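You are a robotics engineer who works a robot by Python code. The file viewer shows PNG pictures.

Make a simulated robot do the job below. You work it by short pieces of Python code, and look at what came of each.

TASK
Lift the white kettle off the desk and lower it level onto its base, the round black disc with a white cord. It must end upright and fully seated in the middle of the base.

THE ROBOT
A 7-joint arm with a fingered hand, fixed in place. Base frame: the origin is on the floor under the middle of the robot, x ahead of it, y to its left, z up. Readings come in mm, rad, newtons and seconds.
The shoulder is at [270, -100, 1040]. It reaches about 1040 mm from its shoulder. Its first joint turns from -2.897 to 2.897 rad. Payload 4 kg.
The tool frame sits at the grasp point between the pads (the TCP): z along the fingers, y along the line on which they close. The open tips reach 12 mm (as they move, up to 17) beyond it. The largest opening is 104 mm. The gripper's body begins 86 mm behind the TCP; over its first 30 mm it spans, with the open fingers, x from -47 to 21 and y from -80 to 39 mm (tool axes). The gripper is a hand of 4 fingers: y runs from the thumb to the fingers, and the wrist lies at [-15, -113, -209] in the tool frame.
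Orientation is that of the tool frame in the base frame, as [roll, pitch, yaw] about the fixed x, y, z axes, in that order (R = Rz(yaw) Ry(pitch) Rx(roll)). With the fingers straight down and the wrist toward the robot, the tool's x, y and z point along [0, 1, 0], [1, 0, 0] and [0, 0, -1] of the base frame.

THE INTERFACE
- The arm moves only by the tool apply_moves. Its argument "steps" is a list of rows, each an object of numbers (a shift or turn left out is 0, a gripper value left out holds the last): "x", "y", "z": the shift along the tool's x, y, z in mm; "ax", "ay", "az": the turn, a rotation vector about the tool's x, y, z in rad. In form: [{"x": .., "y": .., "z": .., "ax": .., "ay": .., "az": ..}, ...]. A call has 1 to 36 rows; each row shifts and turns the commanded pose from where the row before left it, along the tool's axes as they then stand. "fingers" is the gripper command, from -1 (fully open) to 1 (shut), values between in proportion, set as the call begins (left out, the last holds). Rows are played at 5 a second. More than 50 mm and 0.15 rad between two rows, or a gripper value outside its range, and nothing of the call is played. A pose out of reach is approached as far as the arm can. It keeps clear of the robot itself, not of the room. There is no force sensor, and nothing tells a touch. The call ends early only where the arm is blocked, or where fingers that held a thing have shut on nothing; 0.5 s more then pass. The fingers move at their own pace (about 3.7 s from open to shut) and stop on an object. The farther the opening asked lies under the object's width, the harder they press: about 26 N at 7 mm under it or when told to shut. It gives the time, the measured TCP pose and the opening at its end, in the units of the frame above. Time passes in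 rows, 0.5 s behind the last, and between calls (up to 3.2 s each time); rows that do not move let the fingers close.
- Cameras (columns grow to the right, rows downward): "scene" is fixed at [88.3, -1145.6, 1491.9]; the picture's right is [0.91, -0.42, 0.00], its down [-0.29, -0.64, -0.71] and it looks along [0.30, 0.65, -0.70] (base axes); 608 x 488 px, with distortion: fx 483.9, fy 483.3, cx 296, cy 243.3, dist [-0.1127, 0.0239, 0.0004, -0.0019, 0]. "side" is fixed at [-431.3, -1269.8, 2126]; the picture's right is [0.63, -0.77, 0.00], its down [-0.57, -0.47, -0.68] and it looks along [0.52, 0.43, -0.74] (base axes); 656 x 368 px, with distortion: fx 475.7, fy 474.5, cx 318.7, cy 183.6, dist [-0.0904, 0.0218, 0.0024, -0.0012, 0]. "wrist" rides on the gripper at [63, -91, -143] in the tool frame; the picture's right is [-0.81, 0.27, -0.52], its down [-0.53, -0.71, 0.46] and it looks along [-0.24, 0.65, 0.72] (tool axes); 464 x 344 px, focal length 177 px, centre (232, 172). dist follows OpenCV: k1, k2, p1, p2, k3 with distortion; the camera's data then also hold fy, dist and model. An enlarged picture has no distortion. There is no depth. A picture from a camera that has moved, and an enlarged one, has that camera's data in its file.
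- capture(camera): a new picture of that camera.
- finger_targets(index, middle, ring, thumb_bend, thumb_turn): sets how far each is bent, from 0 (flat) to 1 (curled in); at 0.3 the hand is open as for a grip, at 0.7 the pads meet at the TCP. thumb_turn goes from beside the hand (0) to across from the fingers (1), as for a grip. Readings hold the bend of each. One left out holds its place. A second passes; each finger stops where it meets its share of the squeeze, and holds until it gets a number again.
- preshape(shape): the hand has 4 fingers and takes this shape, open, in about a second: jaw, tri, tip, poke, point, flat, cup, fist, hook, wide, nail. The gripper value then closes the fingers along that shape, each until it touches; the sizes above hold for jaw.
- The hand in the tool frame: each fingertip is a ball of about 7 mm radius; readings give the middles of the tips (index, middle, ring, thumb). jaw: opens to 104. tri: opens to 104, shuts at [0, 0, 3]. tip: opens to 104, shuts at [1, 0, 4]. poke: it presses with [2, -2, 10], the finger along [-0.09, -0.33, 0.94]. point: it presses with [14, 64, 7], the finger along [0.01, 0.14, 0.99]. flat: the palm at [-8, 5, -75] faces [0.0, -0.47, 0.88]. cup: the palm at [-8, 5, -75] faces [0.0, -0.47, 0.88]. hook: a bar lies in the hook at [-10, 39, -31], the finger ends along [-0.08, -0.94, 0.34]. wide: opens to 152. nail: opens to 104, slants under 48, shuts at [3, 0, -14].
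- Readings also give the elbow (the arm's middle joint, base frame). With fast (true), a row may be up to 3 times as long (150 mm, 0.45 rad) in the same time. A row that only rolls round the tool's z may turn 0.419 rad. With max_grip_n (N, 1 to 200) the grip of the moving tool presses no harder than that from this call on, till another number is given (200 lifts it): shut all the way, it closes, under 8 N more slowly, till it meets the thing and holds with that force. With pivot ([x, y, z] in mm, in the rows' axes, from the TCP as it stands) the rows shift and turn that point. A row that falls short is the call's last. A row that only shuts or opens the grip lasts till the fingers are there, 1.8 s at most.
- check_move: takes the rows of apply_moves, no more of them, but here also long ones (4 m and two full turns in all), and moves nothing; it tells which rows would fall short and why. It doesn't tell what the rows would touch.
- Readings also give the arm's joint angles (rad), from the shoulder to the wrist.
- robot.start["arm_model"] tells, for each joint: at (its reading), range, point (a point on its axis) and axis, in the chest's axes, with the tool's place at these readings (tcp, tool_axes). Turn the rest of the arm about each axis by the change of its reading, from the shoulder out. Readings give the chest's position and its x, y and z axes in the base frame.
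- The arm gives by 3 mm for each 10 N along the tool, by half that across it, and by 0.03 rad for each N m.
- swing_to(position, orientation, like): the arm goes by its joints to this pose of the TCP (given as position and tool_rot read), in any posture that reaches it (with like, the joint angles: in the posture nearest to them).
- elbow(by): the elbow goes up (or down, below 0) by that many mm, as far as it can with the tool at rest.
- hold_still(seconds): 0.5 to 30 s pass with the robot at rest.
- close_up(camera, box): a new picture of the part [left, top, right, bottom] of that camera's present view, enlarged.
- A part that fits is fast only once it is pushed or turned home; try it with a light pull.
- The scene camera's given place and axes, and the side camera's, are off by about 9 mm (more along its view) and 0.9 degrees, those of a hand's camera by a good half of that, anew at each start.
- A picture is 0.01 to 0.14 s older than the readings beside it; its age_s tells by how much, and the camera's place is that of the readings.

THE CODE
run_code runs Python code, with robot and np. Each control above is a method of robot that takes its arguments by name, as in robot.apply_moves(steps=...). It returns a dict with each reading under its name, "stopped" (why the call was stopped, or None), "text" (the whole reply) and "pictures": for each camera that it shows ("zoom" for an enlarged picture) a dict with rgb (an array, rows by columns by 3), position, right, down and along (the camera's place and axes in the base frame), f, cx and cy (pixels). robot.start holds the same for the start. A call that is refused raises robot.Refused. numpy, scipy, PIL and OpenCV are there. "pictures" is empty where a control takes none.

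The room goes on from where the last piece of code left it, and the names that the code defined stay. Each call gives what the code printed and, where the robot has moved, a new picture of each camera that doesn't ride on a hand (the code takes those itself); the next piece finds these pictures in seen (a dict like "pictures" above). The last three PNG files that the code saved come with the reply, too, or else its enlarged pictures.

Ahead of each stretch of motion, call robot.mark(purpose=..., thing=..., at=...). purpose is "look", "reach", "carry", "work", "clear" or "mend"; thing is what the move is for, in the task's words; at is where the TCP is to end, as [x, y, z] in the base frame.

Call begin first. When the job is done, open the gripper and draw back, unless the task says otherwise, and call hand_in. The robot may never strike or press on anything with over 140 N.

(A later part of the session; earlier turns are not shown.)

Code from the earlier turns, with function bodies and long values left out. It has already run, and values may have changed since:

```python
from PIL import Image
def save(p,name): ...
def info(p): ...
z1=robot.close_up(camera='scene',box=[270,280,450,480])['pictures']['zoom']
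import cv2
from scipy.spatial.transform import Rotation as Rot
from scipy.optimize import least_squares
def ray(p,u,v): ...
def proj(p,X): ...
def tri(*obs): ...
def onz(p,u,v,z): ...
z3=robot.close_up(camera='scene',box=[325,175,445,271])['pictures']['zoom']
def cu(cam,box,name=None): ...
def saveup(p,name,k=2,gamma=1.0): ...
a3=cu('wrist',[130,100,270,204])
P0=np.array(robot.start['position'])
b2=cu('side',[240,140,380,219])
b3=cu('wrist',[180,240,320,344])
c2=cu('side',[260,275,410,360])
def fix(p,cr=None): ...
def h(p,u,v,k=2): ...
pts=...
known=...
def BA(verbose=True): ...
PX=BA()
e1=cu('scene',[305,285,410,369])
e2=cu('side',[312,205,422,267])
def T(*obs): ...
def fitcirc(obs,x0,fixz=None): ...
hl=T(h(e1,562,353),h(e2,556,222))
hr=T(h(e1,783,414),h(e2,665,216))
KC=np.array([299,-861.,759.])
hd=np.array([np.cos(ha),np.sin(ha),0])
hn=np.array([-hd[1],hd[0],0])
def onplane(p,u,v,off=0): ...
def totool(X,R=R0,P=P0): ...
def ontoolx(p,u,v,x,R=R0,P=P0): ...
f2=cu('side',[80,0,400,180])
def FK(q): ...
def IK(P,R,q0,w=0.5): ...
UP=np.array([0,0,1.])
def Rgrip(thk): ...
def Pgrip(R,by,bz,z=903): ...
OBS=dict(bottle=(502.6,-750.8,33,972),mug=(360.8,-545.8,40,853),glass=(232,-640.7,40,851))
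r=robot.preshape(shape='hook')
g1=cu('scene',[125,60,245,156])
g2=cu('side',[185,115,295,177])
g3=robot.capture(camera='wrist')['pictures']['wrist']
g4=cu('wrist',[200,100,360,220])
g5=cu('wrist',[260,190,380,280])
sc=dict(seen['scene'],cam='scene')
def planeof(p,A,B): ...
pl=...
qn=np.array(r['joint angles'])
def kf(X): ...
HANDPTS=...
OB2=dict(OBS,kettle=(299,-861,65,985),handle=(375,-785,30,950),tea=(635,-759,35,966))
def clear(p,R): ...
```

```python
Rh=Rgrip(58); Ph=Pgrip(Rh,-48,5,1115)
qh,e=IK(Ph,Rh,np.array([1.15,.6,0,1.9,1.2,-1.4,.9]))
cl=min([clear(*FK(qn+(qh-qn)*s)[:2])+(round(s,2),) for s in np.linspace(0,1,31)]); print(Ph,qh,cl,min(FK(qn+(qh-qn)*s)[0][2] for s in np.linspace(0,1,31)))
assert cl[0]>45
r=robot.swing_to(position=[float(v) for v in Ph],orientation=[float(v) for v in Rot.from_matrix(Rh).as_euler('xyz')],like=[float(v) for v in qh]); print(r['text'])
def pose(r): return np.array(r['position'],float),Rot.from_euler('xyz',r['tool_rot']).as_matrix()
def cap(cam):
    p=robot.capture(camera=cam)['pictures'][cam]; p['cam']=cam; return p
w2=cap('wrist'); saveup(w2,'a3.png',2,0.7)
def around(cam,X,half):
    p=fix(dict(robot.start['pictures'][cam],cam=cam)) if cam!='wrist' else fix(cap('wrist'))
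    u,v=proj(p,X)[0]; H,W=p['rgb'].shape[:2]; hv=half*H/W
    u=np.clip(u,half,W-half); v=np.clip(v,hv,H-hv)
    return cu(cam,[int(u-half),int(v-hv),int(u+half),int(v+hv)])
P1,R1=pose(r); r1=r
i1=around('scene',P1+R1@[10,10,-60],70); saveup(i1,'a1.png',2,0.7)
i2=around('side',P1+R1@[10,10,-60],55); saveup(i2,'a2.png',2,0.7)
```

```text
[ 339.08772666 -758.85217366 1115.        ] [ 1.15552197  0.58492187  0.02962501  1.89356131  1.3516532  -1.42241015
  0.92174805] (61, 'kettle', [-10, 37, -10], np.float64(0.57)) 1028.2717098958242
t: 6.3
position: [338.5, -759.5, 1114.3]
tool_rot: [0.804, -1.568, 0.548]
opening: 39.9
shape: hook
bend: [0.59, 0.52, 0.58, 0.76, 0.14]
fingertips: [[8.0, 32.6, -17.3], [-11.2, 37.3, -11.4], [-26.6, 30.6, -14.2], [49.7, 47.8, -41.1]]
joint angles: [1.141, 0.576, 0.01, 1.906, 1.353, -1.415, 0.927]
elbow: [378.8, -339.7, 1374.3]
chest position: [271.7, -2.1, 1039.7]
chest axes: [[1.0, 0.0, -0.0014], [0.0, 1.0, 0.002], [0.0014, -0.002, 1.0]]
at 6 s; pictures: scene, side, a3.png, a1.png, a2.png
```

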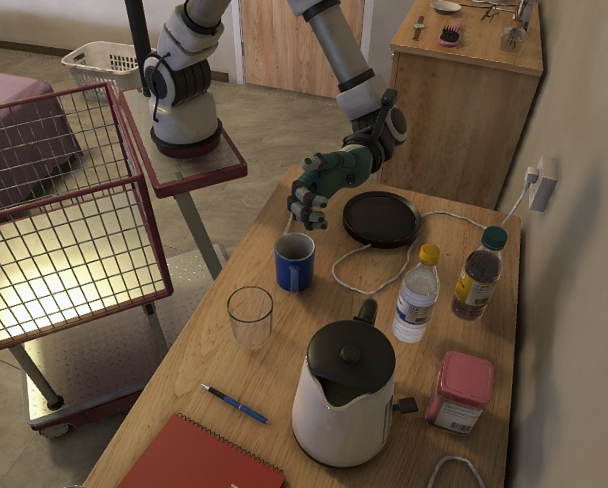

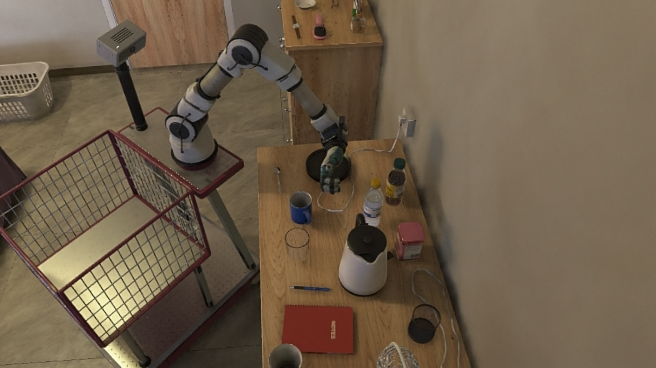

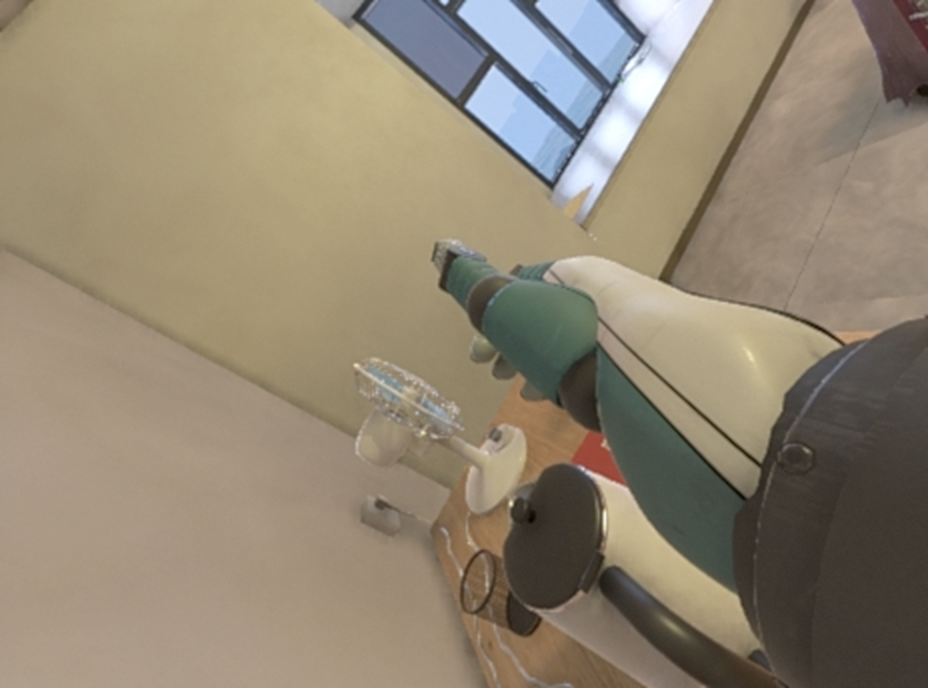

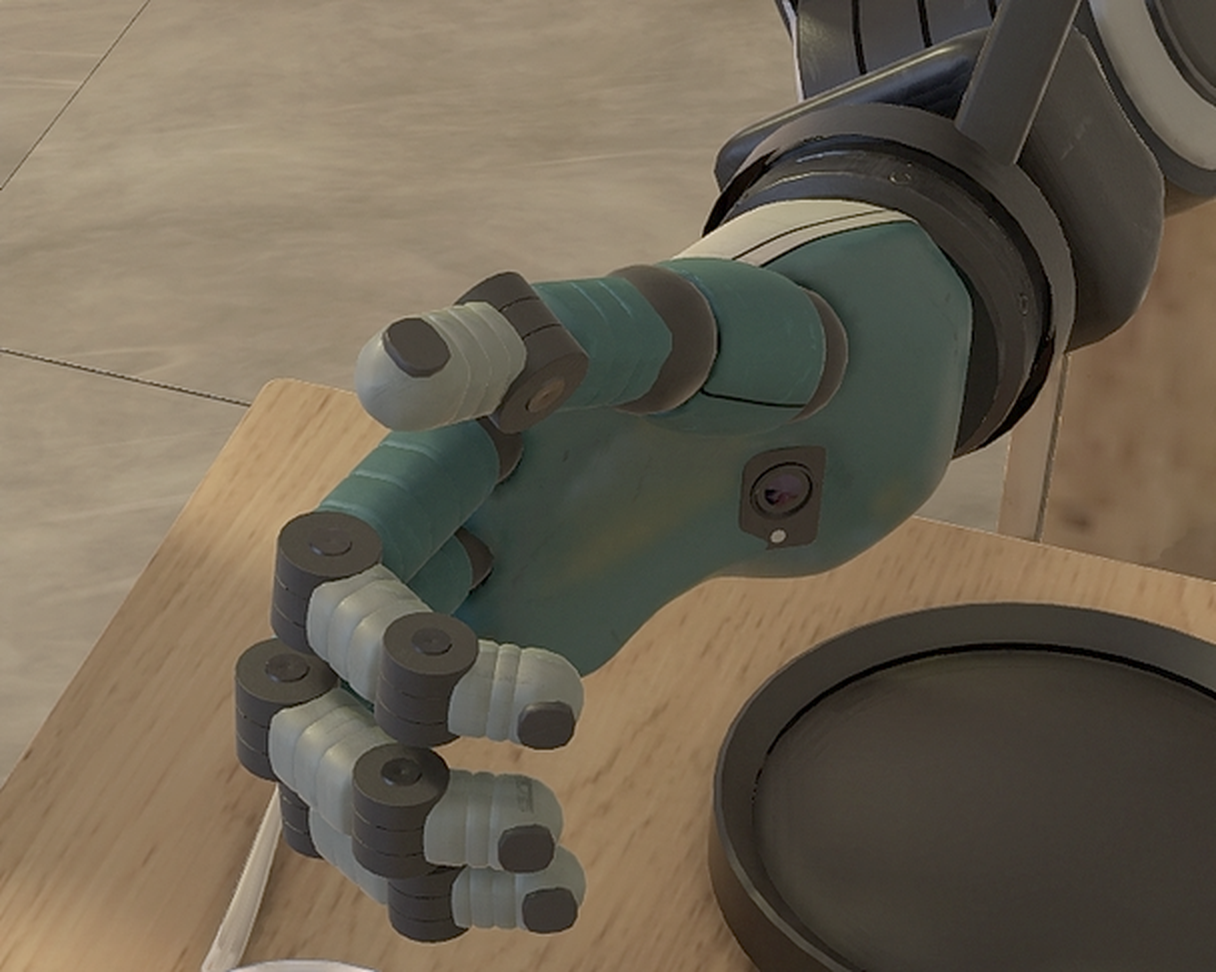

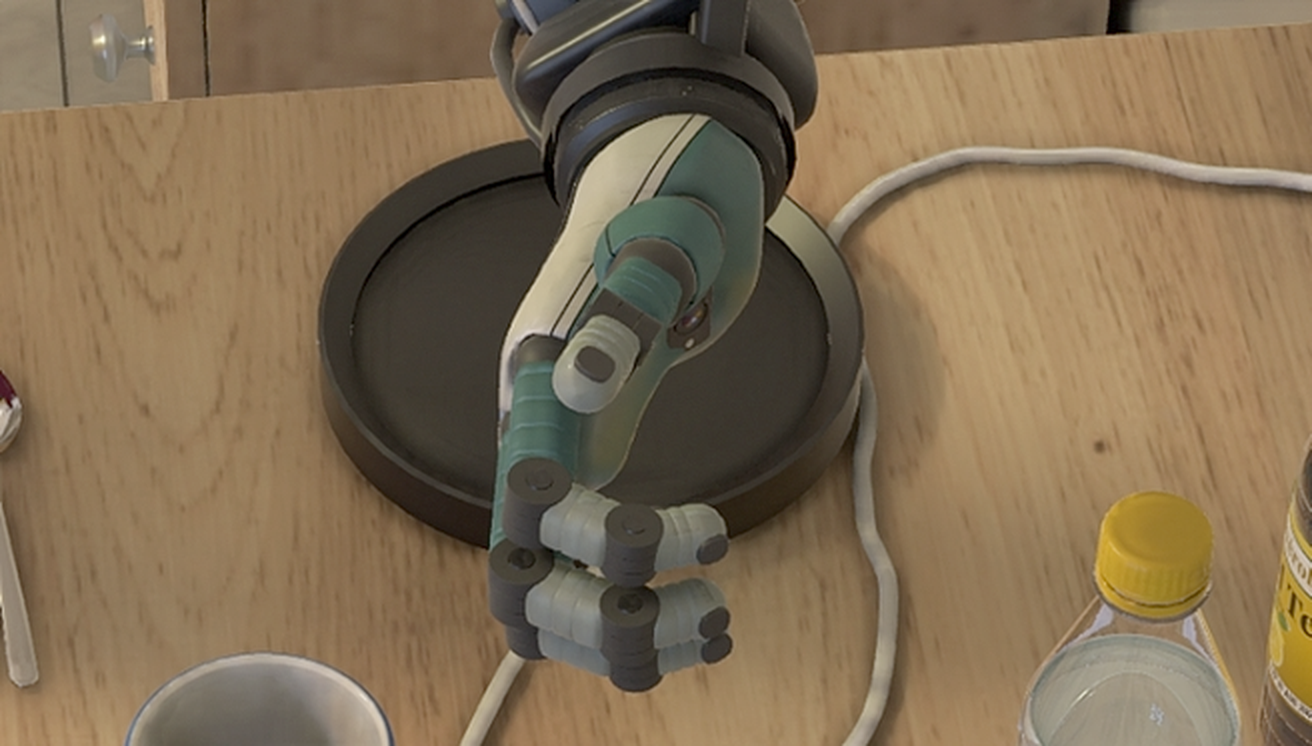

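```python
print(np.degrees(Rot.from_matrix(Rh.T@R1).as_rotvec()))
for n,obs in dict(iPIP=[h(i1,331,541),h(i2,541,480)],iDIP=[h(i1,431,641),h(i2,635,525)],mPIP=[h(i1,287,665),h(i2,521,558)],mDIP=[h(i1,402,771),h(i2,631,603)],itip=[h(i1,541,696),h(i2,699,535)],mtip=[h(i1,520,823),h(i2,699,608)],rtip=[h(i1,545,888),h(i2,703,638)],ttip=[h(i1,408,378),h(i2,587,379)],tMCP=[h(i1,645,339),h(i2,650,284)],tbase=[h(i1,765,350),h(i2,668,252)],led=[h(i1,778,537),h(i2,689,344)],iMCP=[h(i1,470,440),h(i2,540,365)]).items():
    X,e=T(*obs); print(n,totool(X,R1,P1),e)
j1=cu('wrist',[235,220,400,342]); saveup(j1,'a1.png',2,0.6)
for X in [PX['knob'],hl[0],hr[0],KC*[1,1,0]+hd*61+UP*937,KC*[1,1,0]+hd*122+UP*880]: print(proj(fix(j1),X)*2)
j2=around('scene',P1+R1@[-15,-100,-190],70); saveup(j2,'a2.png',2,0.7)
```

```text
[ 0.16389379  0.11132908 -0.11521967]
iPIP [ 18.1  57.2 -47. ] [0.4, 0.4]
iDIP [ 15.5  47.2 -23.9] [0.4, 0.4]
mPIP [ -3.3  64.2 -45.5] [0.4, 0.4]
mDIP [ -4.   52.3 -18.4] [0.3, 0.3]
itip [  7.   31.9 -18.1] [0.7, 0.7]
mtip [-12.6  35.4 -13.2] [0.4, 0.4]
rtip [-30.6  29.7 -17.3] [0.7, 0.7]
ttip [ 48.5  46.9 -43.4] [0.2, 0.2]
tMCP [ 28.7   2.2 -73.6] [0.3, 0.3]
tbase [  5.4 -25.4 -98.2] [1.6, 1.6]
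led [-30.5 -31.  -95.9] [0.4, 0.4]
iMCP [  4.2  25.6 -86.8] [0.1, 0.1]
[[150.00397038 202.78211893]]
[[385.68435732 330.70390696]]
[[327.16472125 435.12530917]]
[[415.22040567 412.21034374]]
[[815.52598779 706.80501583]]
at 6 s; pictures: a1.png, a2.png
```

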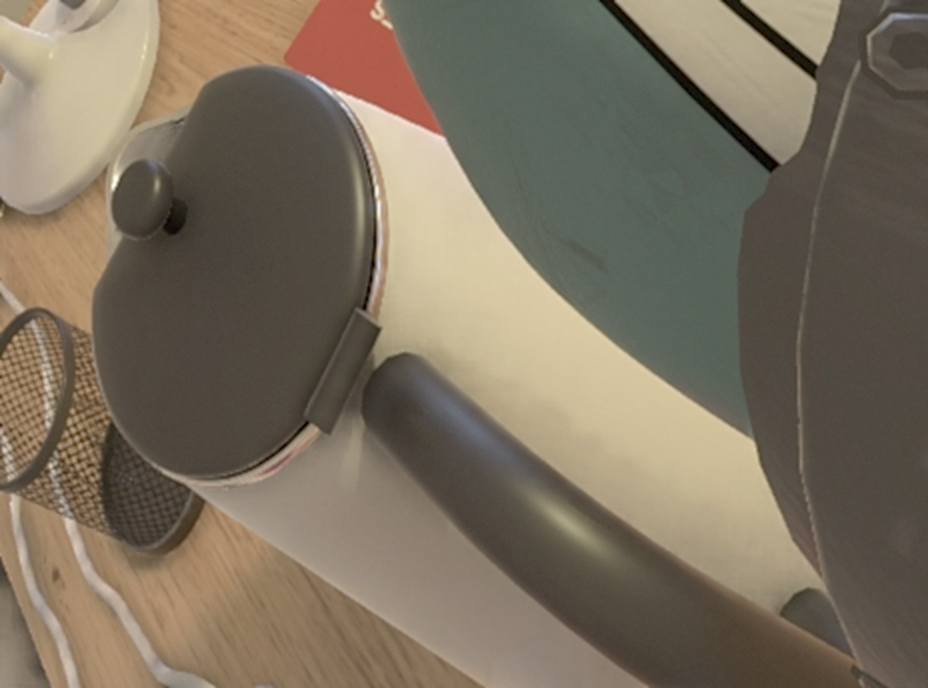

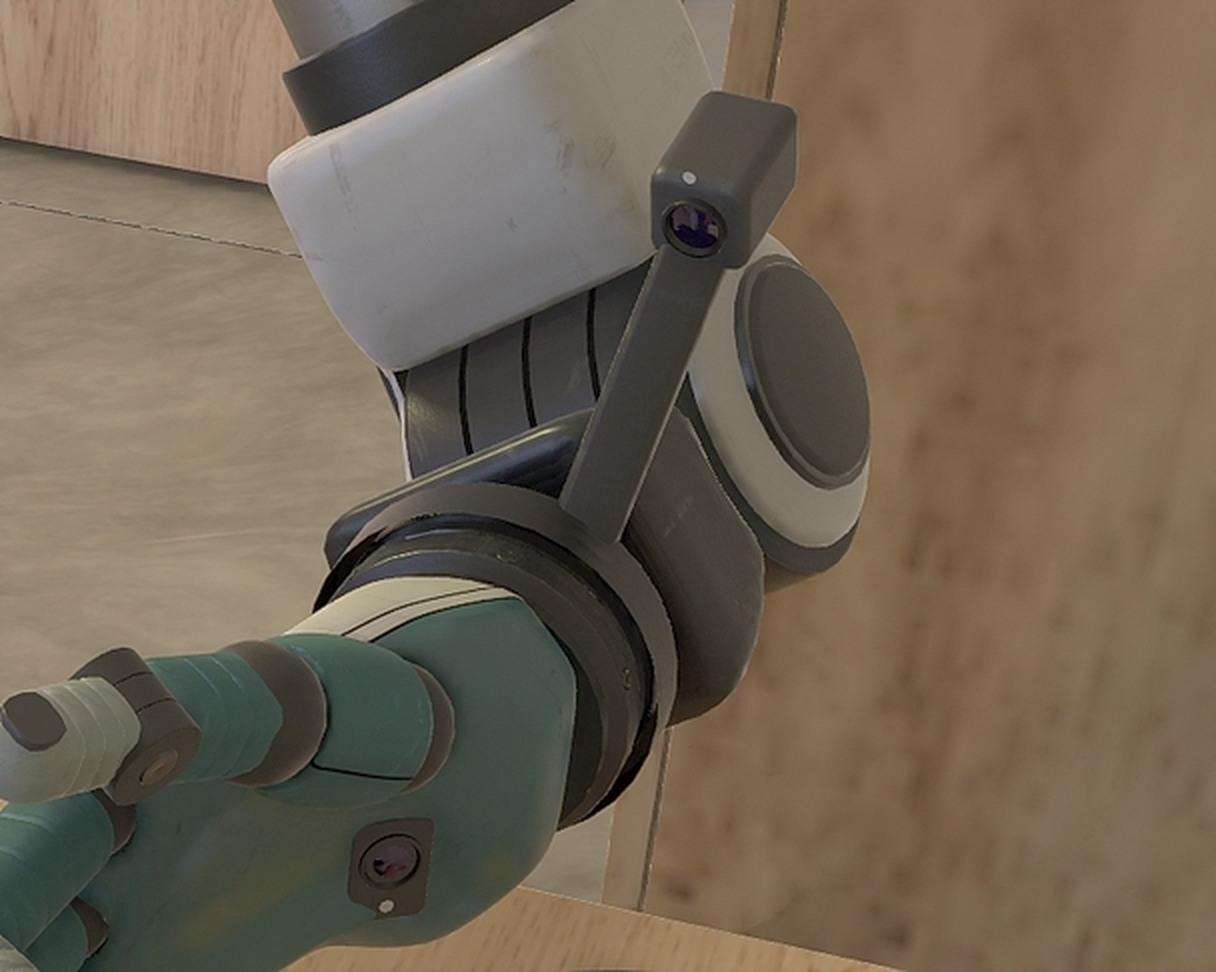

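```python
tips1=np.array(r1['fingertips'])@R1.T+P1
known+=[(tips1[0],[h(i1,541,696),h(i2,699,535)]),(tips1[1],[h(i1,520,823),h(i2,699,608)]),(tips1[2],[h(i1,545,888),h(i2,703,638)]),(tips1[3],[h(i1,408,378),h(i2,587,379)])]
pts['knob']=[h(e1,517,795),h(e2,668,418),h(j1,143,199)]
PX=BA(False); print({k:PX[k].round(1) for k in ('knob','knot','deskc1','cord','ycap')})
r=robot.finger_targets(index=.76,middle=.76,ring=.76,thumb_bend=.2); print(r['text'])
k1=around('scene',P1+R1@[10,10,-60],70); saveup(k1,'a1.png',2,0.7)
k2=around('side',P1+R1@[10,10,-60],55); saveup(k2,'a2.png',2,0.7)
```

```text
scene [ 0.46  0.12 -0.43] [ -4.3  -7.2 -15.5]
side [-0.44  0.18 -0.07] [-1.   4.3 13.3]
wrist [ 0.11  0.12 -0.48] [ 1.1 -5.  -0.1]
sd {'cord': array([2.9, 3. , 4.2]), 'knot': array([2.9, 2. , 3.5]), 'knob': array([0.6, 0.9, 1. ])}
{'knob': array([ 288.1, -871.4,  982.4]), 'knot': array([ 695.6, -620. ,  759. ]), 'deskc1': array([ 520.3, -173.3,  759.2]), 'cord': array([ 550.6, -529.1,  766. ]), 'ycap': array([ 501.3, -751.9,  973.7])}
t: 7.6
position: [338.5, -759.6, 1114.2]
tool_rot: [0.804, -1.568, 0.548]
opening: 96.8
shape: fingers
bend: [0.72, 0.68, 0.71, 0.33, 0.13]
fingertips: [[8.2, 13.1, -7.3], [-10.7, 14.2, -0.6], [-27.7, 10.2, -6.0], [101.2, -23.3, -55.9]]
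joint angles: [1.141, 0.576, 0.01, 1.904, 1.353, -1.415, 0.927]
elbow: [380.1, -340.2, 1373.1]
chest position: [271.7, -2.2, 1039.7]
chest axes: [[1.0, 0.0, -0.0015], [0.0, 1.0, 0.0021], [0.0015, -0.0021, 1.0]]
at 8 s; pictures: scene, side, a1.png, a2.png
```

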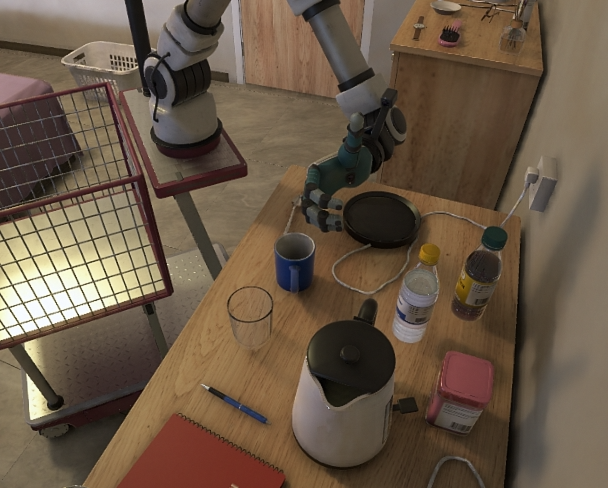

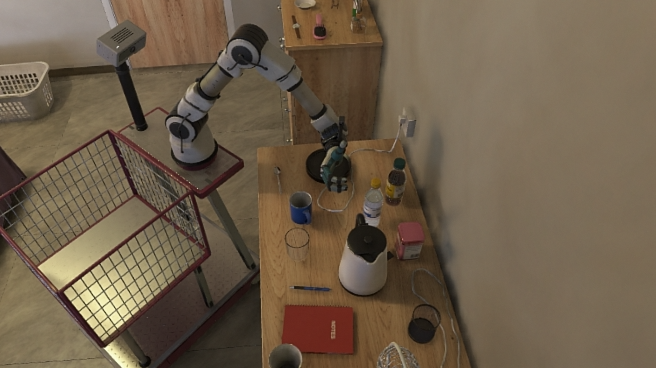

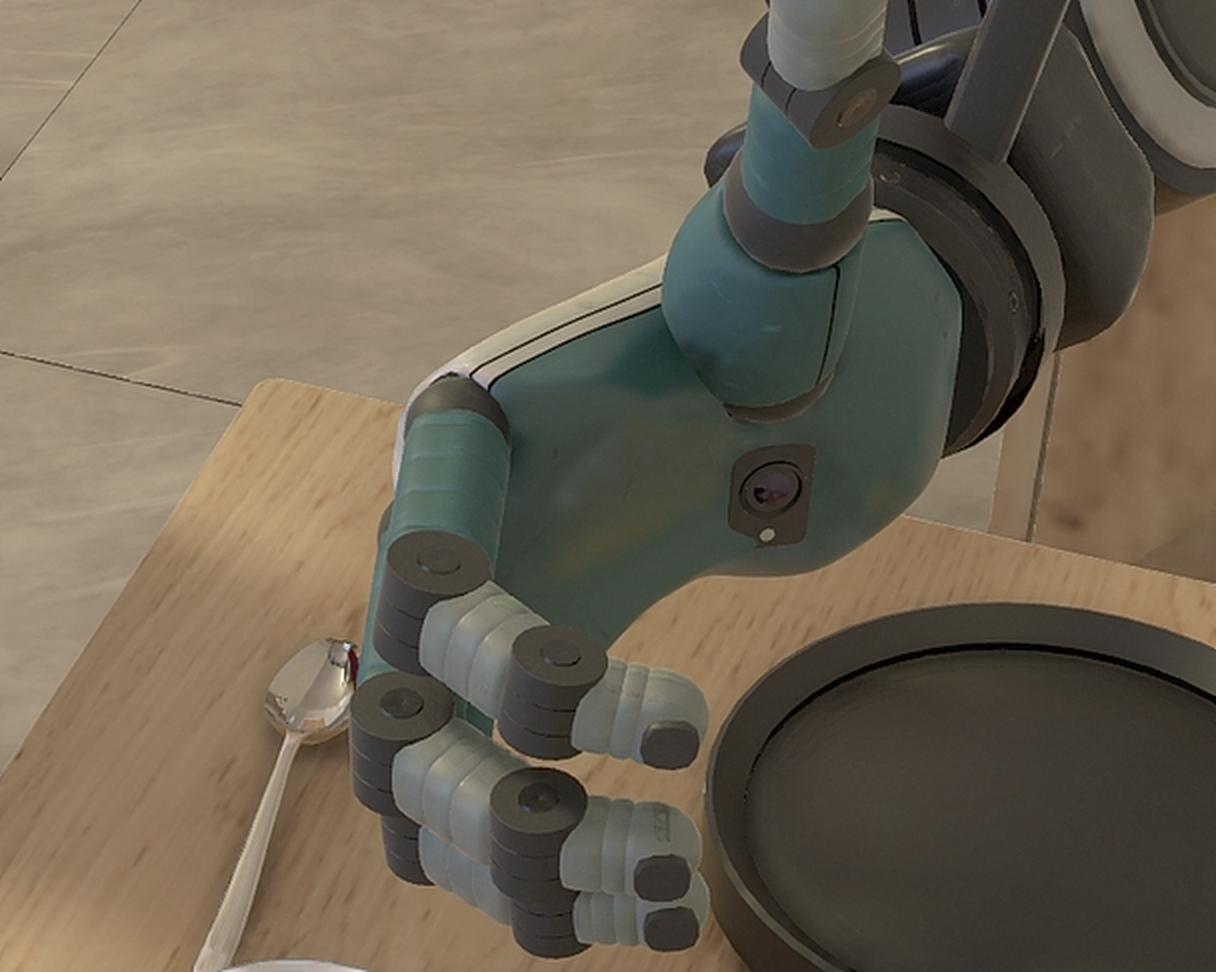

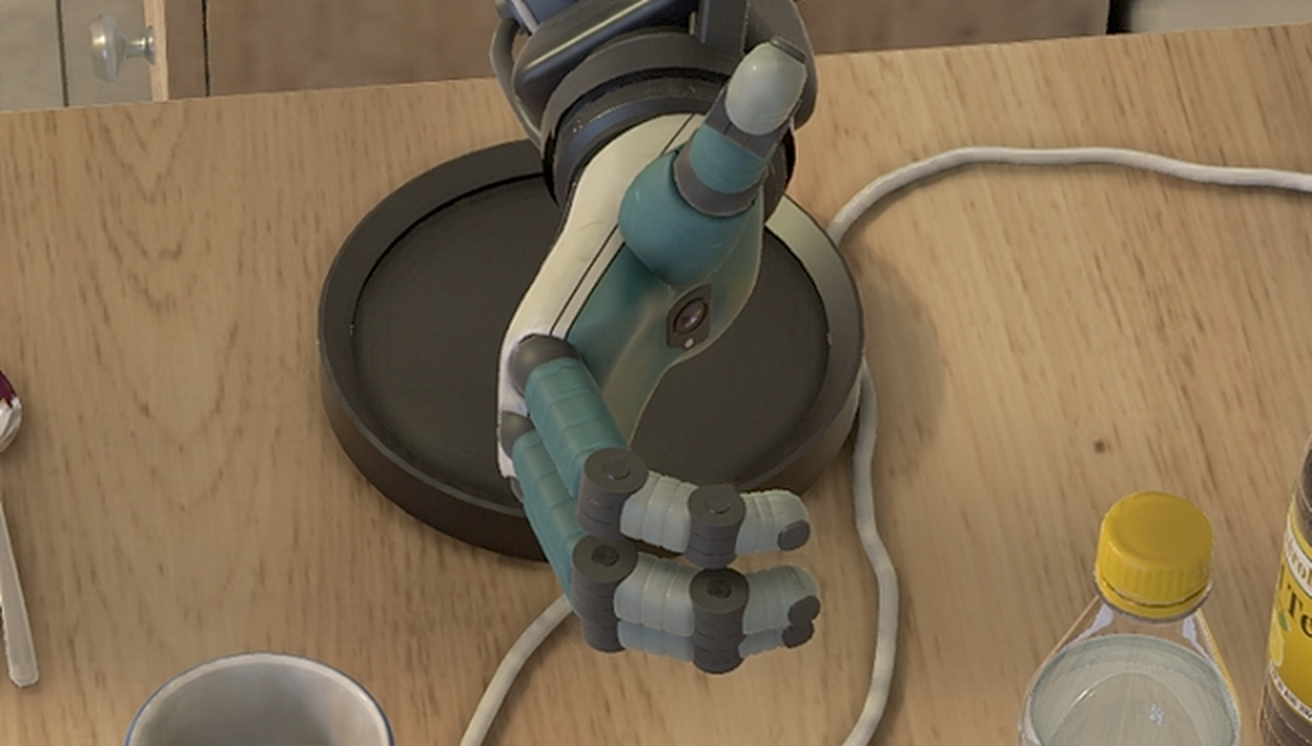

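```python
r=robot.capture(camera='wrist'); print(r['text'])
k1=around('scene',P1+R1@[10,10,-60],70); saveup(k1,'a1.png',2,0.7)
k2=around('side',P1+R1@[10,10,-60],55); saveup(k2,'a2.png',2,0.7)
hl=T(h(e1,562,353),h(e2,556,222)); hr=T(h(e1,783,414),h(e2,665,216)); print('hinge',hl,hr)
print('bottom',fitcirc([(z1,1,[(160,401),(200,437),(262,454),(320,440)]),(c2,2,[(720,102),(800,168),(900,191),(1000,168)]),(b3,2,[(649,240),(662,152),(670,350),(720,432)])],[290,-870,760,80]))
print('lid',fitcirc([(e1,2,[(22,780),(100,580),(250,452),(450,396),(850,510),(980,660),(1044,880)]),(e2,2,[(418,400),(460,303),(540,254),(760,262),(850,340),(889,440)]),(j1,2,[(270,66),(345,115),(375,220),(280,450),(200,479),(120,425)])],[290,-870,960,60]))
baseobs=[(z3,1,[(92,190),(120,133),(180,97),(260,85),(350,99),(430,143),(484,225),(460,291),(400,328),(310,341),(200,321),(120,258)]),(b2,2,[(617,215),(660,132),(740,88),(830,76),(930,96),(1010,150),(1044,230),(1010,310),(930,364),(830,380),(720,356),(645,296)]),(a3,2,[(590,179),(680,208),(750,277),(509,270),(540,355),(620,423)])]
print('base rim',fitcirc(baseobs,[600,-470,780,90]))
print('elbow ctr',T(h(e1,742,240),h(e2,570,143)))
for uv in [(400,400),(500,497),(620,590),(700,640)]:
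    o,d=ray(fix(j1),*h(j1,*uv)[1:]); print([kf(o+d*((a-(o-KC)@hd)/(d@hd))) for a in (62,100,122)])
```

```text
taken
hinge (array([ 332.8, -806.6,  961.3]), [0.4, 0.4]) (array([ 351.9, -827.1,  962.5]), [0.2, 0.2])
bottom (array([ 298. , -862.9,  762.8,   77.8]), np.float64(0.6))
lid (array([ 297.8, -861.4,  959.8,   58.8]), np.float64(0.9))
base rim (array([ 618.3, -467.1,  779.3,   89.6]), np.float64(1.9))
elbow ctr (array([ 377.9, -781. ,  930. ]), [0.2, 0.2])
[array([ 62. ,   1. , 943.5]), array([100. ,   9.4, 986.2]), array([ 122. ,   14.2, 1010.9])]
[array([ 62. ,  -8.3, 900.7]), array([100. ,   1.7, 951.2]), array([122. ,   7.6, 980.4])]
[array([ 62. , -15.2, 848.5]), array([100. ,  -3.8, 908.5]), array([122. ,   2.7, 943.2])]
[array([ 62. , -17.2, 812.9]), array([100. ,  -5.6, 879.3]), array([122. ,   1.2, 917.7])]
at 8 s; pictures: a1.png, a2.png
```

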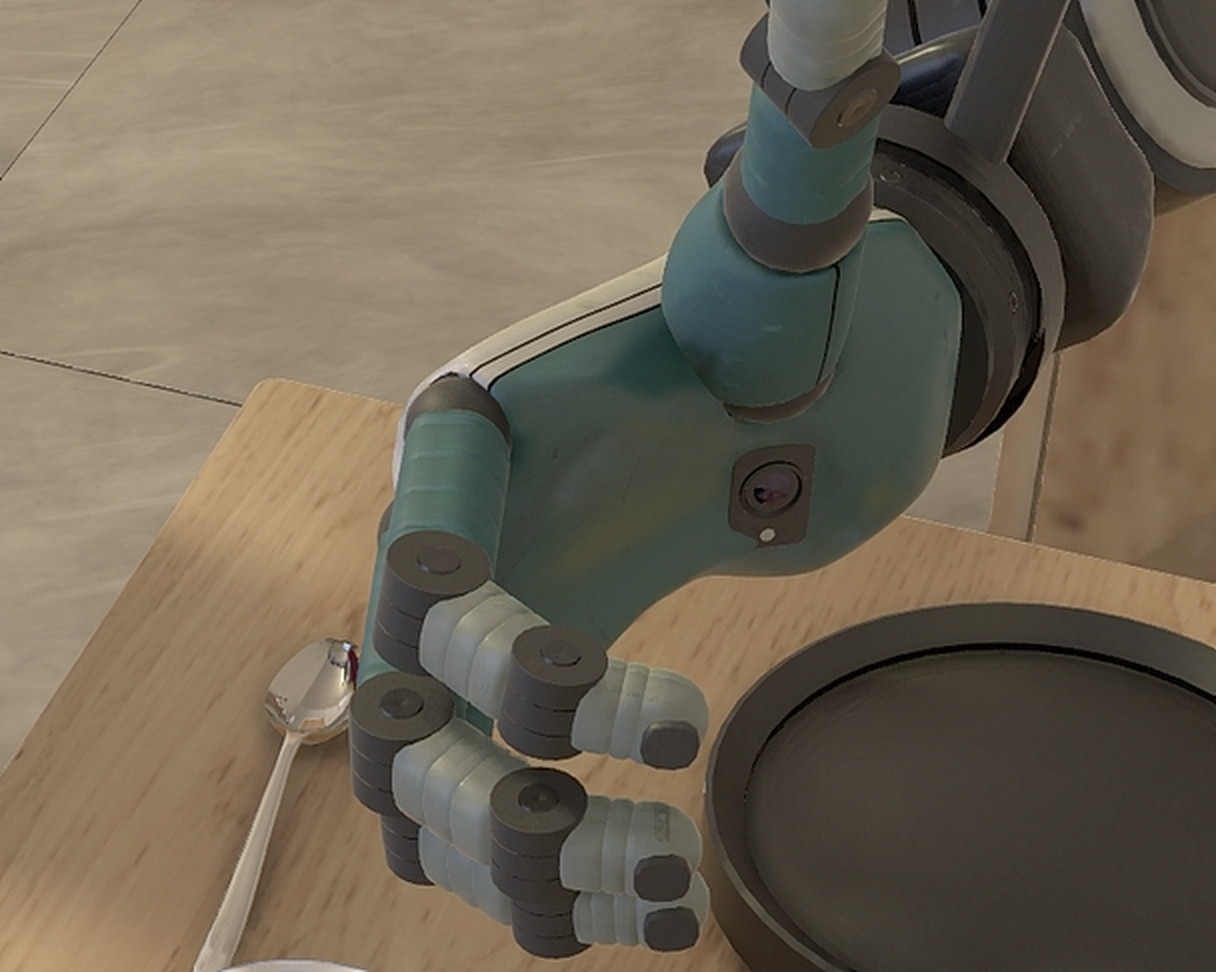

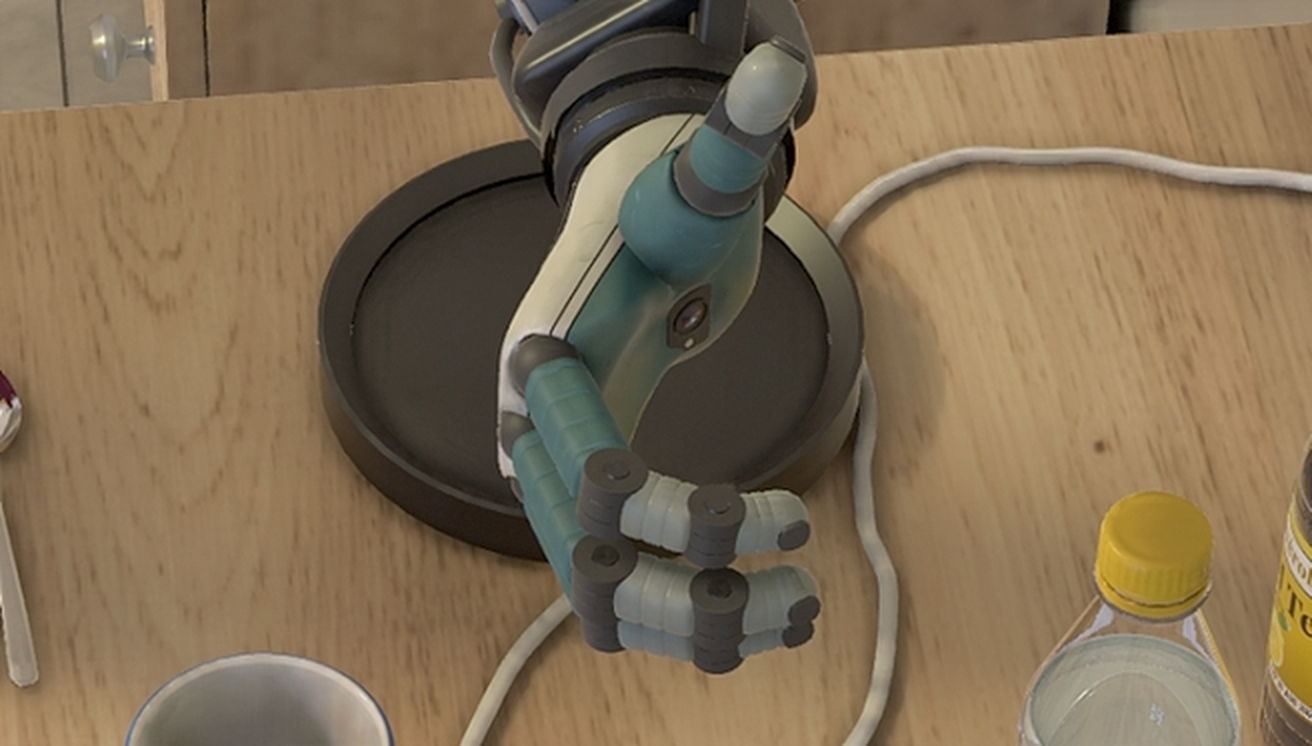

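```python
for n,obs in dict(iPIP=[h(k1,438,560),h(k2,616,468)],iDIP=[h(k1,560,653),h(k2,718,504)],mPIP=[h(k1,402,703),h(k2,605,556)],mDIP=[h(k1,539,796),h(k2,720,587)],itip=[h(k1,666,716),h(k2,780,520)],iMCP=[h(k1,459,430),h(k2,546,369)]).items():
    X,e=T(*obs); print(n,totool(X,R1,P1),e)
KC=np.array([297.9,-862,759.5]); BAR=KC+hd*122.5
from scipy.spatial.transform import Slerp
cmd=[Ph.copy(),Rh.copy()]
def rows_for(poses,start=None):
    P,R=start or cmd; rows=[]
    for Pn,Rn in poses:
        d=R.T@(Pn-P); a=Rot.from_matrix(R.T@Rn).as_rotvec()
        rows.append(dict(zip(['x','y','z','ax','ay','az'],map(float,np.r_[d,a])))); P,R=Pn,Rn
    return rows
def go(poses,**kw):
    rows=rows_for(poses); r=robot.apply_moves(steps=rows,**kw)
    cmd[0],cmd[1]=poses[-1][0].copy(),poses[-1][1].copy()
    P,R=pose(r); print(r['text']); print('stopped',r['stopped'],'err',(P-cmd[0]).round(1),np.degrees(Rot.from_matrix(R@cmd[1].T).as_rotvec()).round(2))
    return r
def ease(s): return s*s*(3-2*s)
def line(Pn,Rn,n,start=None,e=ease):
    P,R=start or cmd; sl=Slerp([0,1],Rot.from_matrix([R,Rn]))
    return [(P+(Pn-P)*e(s),sl(e(s)).as_matrix()) for s in np.linspace(0,1,n+1)[1:]]
HANDPTS=[([8,5,-5],8),([-10,3,2],8),([-28,2,-4],8),([100,-45,-65],8),([45,-25,-82],12),([-10,40,-35],9),([-30,25,-85],14),([-15,-20,-108],30),([-15,-62,-141],42),([-15,-85,-172],52),([-15,-113,-209],65),([63,-91,-143],20)]
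OB2=dict(OBS)
Rp=Rgrip(56); Pp=Pgrip(Rp,-40,-8,900)
path=line(Pp,Rp,11)
print([clear(*p) for p in path[5:]])
print(robot.check_move(steps=rows_for(path))['text'])
assert min(clear(*p)[0] for p in path)>20
r=go(path); P2,R2=pose(r)
l1=around('scene',P2+R2@[0,0,-60],60); saveup(l1,'a1.png',2,0.6)
l2=around('side',P2+R2@[0,0,-60],55); saveup(l2,'a2.png',2,0.6)
l3=cap('wrist'); saveup(l3,'a3.png',2,0.7)
```

```text
iPIP [ 20.   42.2 -37. ] [0.0, 0.0]
iDIP [ 18.   29.3 -14.6] [0.0, 0.0]
mPIP [ -3.2  48.1 -33. ] [0.2, 0.2]
mDIP [-3.3 33.1 -8.2] [0.0, 0.0]
itip [ 8.5 14.7 -8.4] [0.4, 0.4]
iMCP [ 10.9  28.6 -80. ] [0.4, 0.4]
[(55, 'bottle', [-15, -62, -141]), (54, 'bottle', [-15, -62, -141]), (52, 'bottle', [-15, -62, -141]), (46, 'mug', [-15, -85, -172]), (40, 'mug', [-15, -85, -172]), (38, 'mug', [-15, -85, -172])]
every row is in reach
fingertips at the last pose, as now bent (base frame): [[333.0, -765.0, 907.0], [330.0, -772.0, 889.0], [335.0, -768.0, 872.0], [377.0, -725.0, 1002.0]]
t: 10.3
position: [342.5, -775.7, 898.7]
tool_rot: [3.077, -1.571, -1.693]
opening: 106.2
shape: fingers
bend: [0.76, 0.76, 0.76, 0.22, 0.13]
fingertips: [[5.2, -5.9, -5.8], [-10.0, -4.1, -7.8], [-25.8, -5.7, -10.8], [102.9, -44.7, -65.0]]
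joint angles: [1.143, 1.011, -0.002, 1.81, 1.276, -1.473, 1.267]
elbow: [427.3, -446.7, 1232.3]
joints allow a turn about the tool's z of: [2.967, -6.283]
chest position: [271.8, -2.4, 1039.7]
chest axes: [[1.0, 0.0, -0.0015], [0.0, 1.0, 0.0023], [0.0015, -0.0023, 1.0]]
stopped None err [-0.8 -0.3 -1.3] [-0.01  0.   -0.  ]
at 10 s; pictures: scene, side, a1.png, a2.png, a3.png
```

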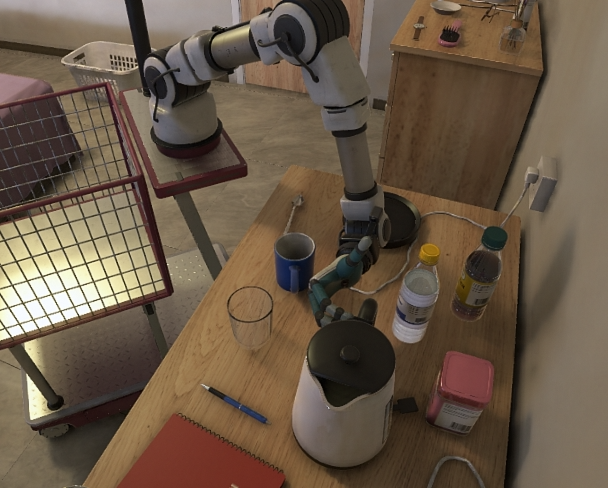

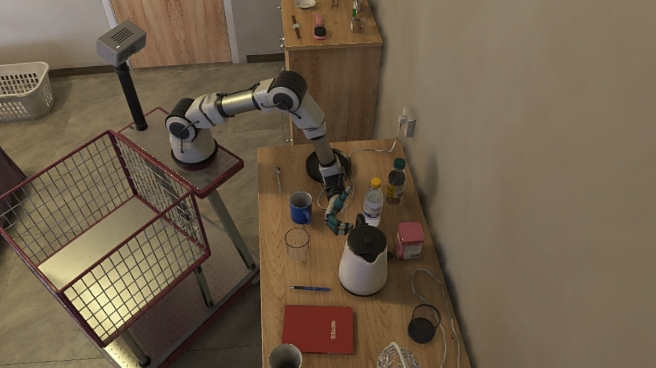

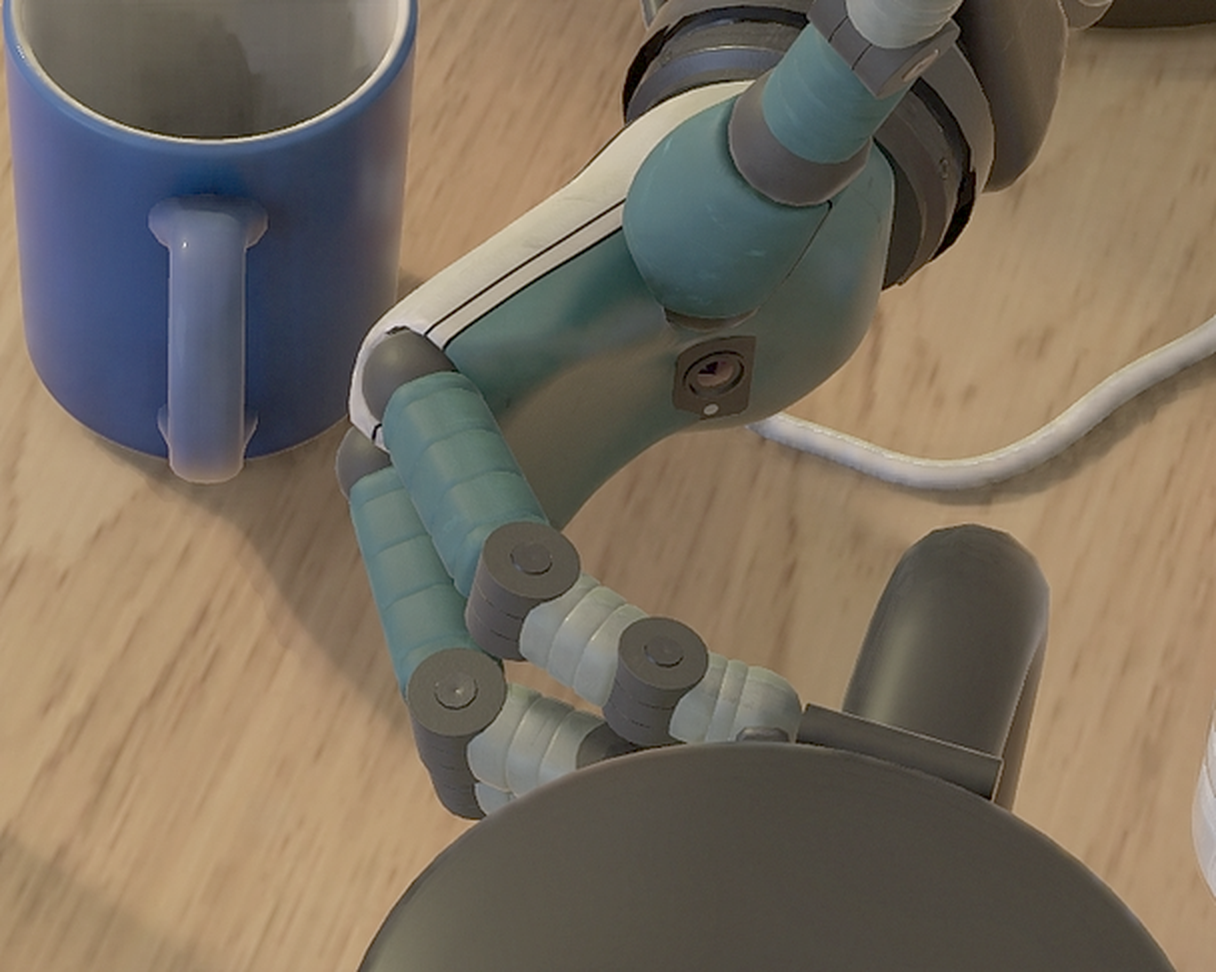

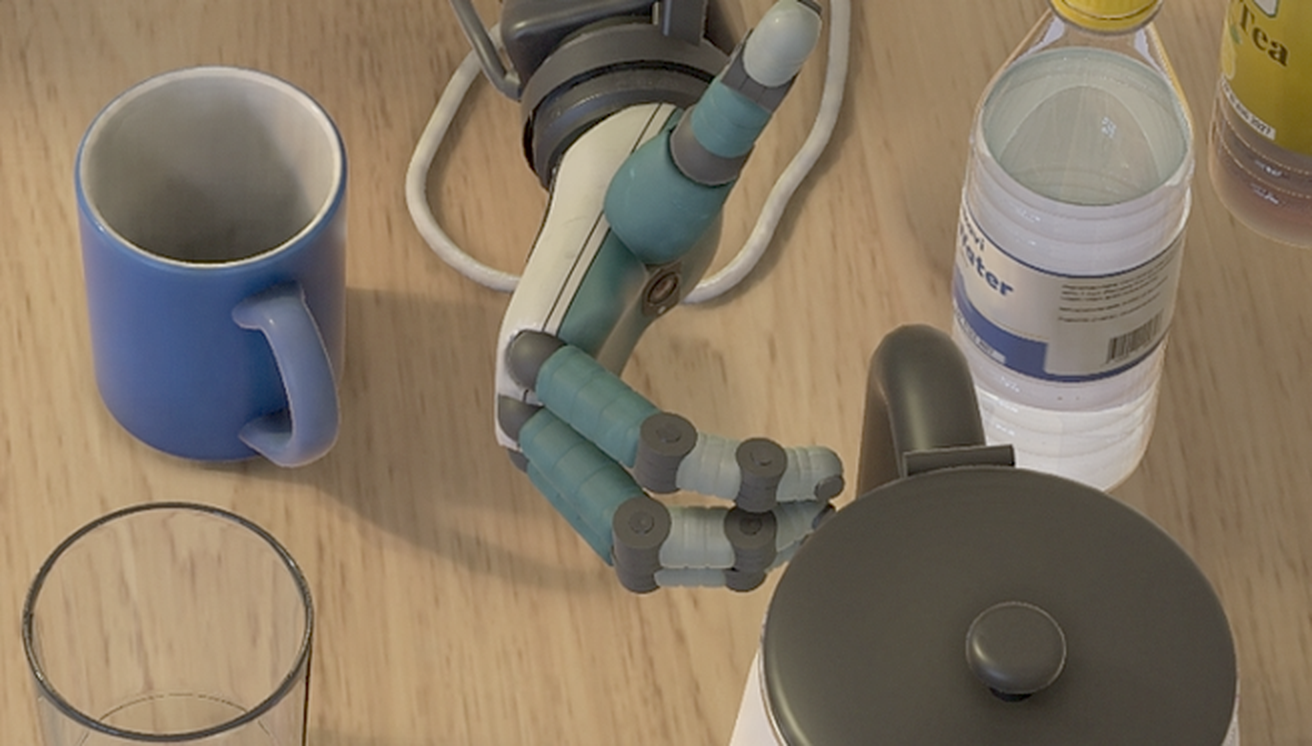

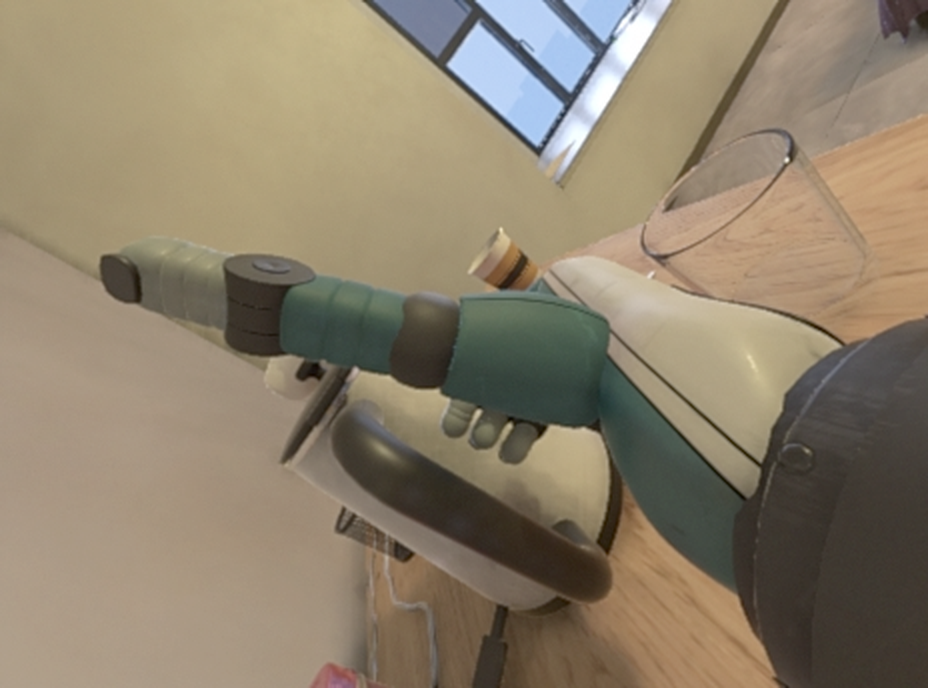

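```python
for n,obs in dict(iPIP=[h(l1,531,558),h(l2,668,433)],iDIP=[h(l1,663,651),h(l2,762,459)],mPIP=[h(l1,456,690),h(l2,641,520)],itip=[h(l1,757,708),h(l2,817,473)],iMCP=[h(l1,413,381),h(l2,538,361)],led=[h(l1,712,409),h(l2,661,310)]).items():
    X,e=T(*obs); print(n,totool(X,R2,P2),e,kf(X))
print('mDIP',ontoolx(*h(l2,751,524),-3,R2,P2))
m1=cu('wrist',[150,185,320,311]); saveup(m1,'a1.png',2,0.55)
def KP(a,b,z): return KC*[1,1,0]+hd*a+hn*b+UP*z
def overlay(p,name,curves,k=2,g=0.6):
    a=(np.asarray(p['rgb'])/255.)**g*255; a=cv2.resize(a.astype('uint8'),None,fx=k,fy=k,interpolation=cv2.INTER_CUBIC)
    for C,col in curves:
        for u,v in (proj(fix(p),np.array(C))+.5)*k-.5:
            if abs(u)<5000 and abs(v)<5000: cv2.circle(a,(int(round(u)),int(round(v))),2,col,-1)
    Image.fromarray(a).save(name)
hc=[(a,937-(a-62)*.05) for a in np.linspace(62,110,8)]+[(117,932),(121,926)]+[(122.5,z) for z in np.linspace(920,830,10)]
overlay(m1,'a1.png',[([KP(a,0,z) for a,z in hc],(255,0,0)),([KP(a,s*12,z) for a,z in hc for s in(-1,1)],(0,255,0)),(np.array(r['fingertips'])@R2.T+P2,(0,0,255))])
```

```text
iPIP [ 17.9  21.8 -35.7] [0.0, 0.0] [110.1  67.  916.6]
iDIP [ 15.5   6.8 -14.9] [0.4, 0.4] [101.3  43.  914.2]
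mPIP [ -6.2  33.9 -31.5] [0.2, 0.2] [ 99.9  74.8 892.5]
itip [ 6.7 -6.4 -7. ] [0.7, 0.7] [102.1  27.6 905.4]
iMCP [ 10.4  28.1 -81. ] [0.3, 0.3] [144.1  97.6 909.1]
led [-28.6 -30.9 -95.2] [0.2, 0.2] [188.9  56.6 870.1]
mDIP [ -3.   13.9 -10.2]
at 10 s; pictures: a1.png
```

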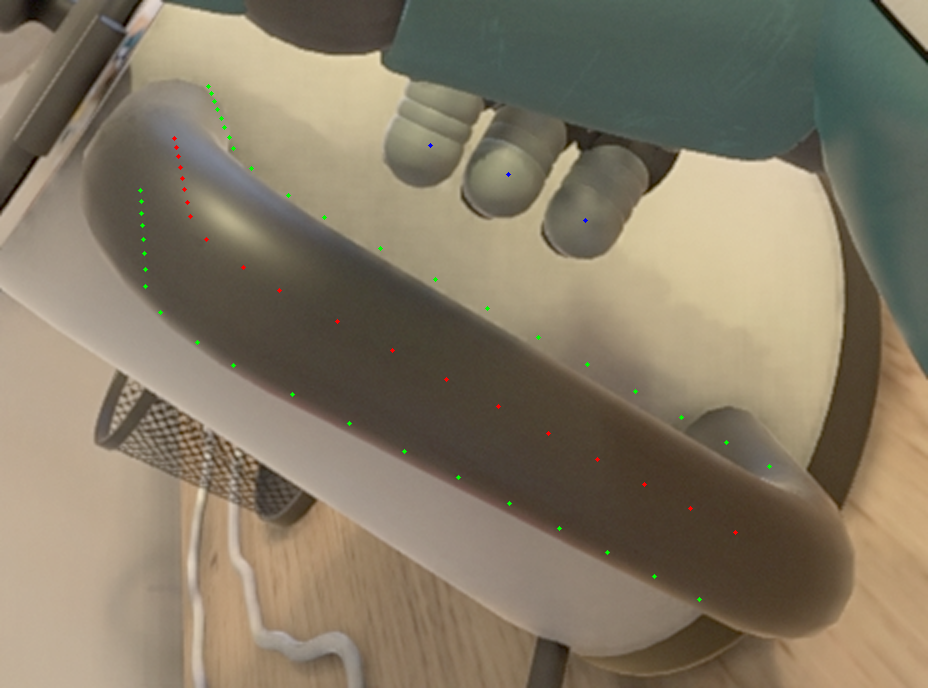

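```python
FING=[([(28,-81),(21.8,-35.7),(6.8,-14.9),(-6,-6.5)],63.5),([(31,-83),(33.5,-31),(13.9,-10.2),(-4.1,-7.8)],65.5),([(28,-82),(27.5,-34),(10,-14),(-5.7,-10.8)],67)]
def fclear(thk,by,bz):
    b=np.array([by,bz]); c=b+122.5*np.array([np.cos(np.radians(thk)),np.sin(np.radians(thk))]); db=dc=1e9
    for J,rb in FING:
        J=np.array(J,float); Q=np.concatenate([np.linspace(J[i],J[i+1],20) for i in range(3)])
        db=min(db,np.linalg.norm(Q-b,axis=1).min()-19.5); dc=min(dc,np.linalg.norm(Q-c,axis=1).min()-rb-8)
    return round(db,1),round(dc,1)
from scipy.interpolate import CubicSpline
sp=CubicSpline([0,.33,.67,1],[(56,-40,-8),(50,-29,-31),(43,-13,-49),(37,1.5,-63)])
OFF=np.array([.8,.3,1.3])
path=[]
for s in np.linspace(0,1,11)[1:]:
    t=sp(ease(s)); Rr=Rgrip(t[0]); path.append((Pgrip(Rr,t[1],t[2],898.7+3.5*ease(s))+OFF,Rr)); print(t.round(1),fclear(*t),clear(*path[-1]))
```

```text
[ 55.6 -39.4 -10.2] (np.float64(14.1), np.float64(28.8)) (39, 'mug', [-15, -85, -172])
[ 54.3 -37.3 -16. ] (np.float64(12.6), np.float64(22.4)) (38, 'mug', [-15, -113, -209])
[ 52.2 -33.6 -23.8] (np.float64(11.3), np.float64(14.2)) (37, 'mug', [-15, -113, -209])
[ 49.6 -28.  -32.3] (np.float64(11.5), np.float64(6.9)) (36, 'mug', [-15, -113, -209])
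[ 46.5 -21.2 -40.6] (np.float64(14.1), np.float64(2.9)) (31, 'bottle', [-15, -62, -141])
[ 43.4 -14.1 -48. ] (np.float64(16.8), np.float64(2.7)) (27, 'bottle', [-15, -62, -141])
[ 40.8  -7.6 -54.1] (np.float64(12.1), np.float64(3.1)) (22, 'bottle', [-15, -62, -141])
[ 38.7  -2.6 -58.8] (np.float64(7.8), np.float64(3.4)) (19, 'bottle', [-15, -62, -141])
[ 37.4   0.4 -61.9] (np.float64(5.2), np.float64(4.1)) (17, 'bottle', [-15, -62, -141])
[ 37.    1.5 -63. ] (np.float64(4.3), np.float64(4.4)) (16, 'bottle', [-15, -62, -141])
at 10 s; pictures: none, as the robot has not moved
```

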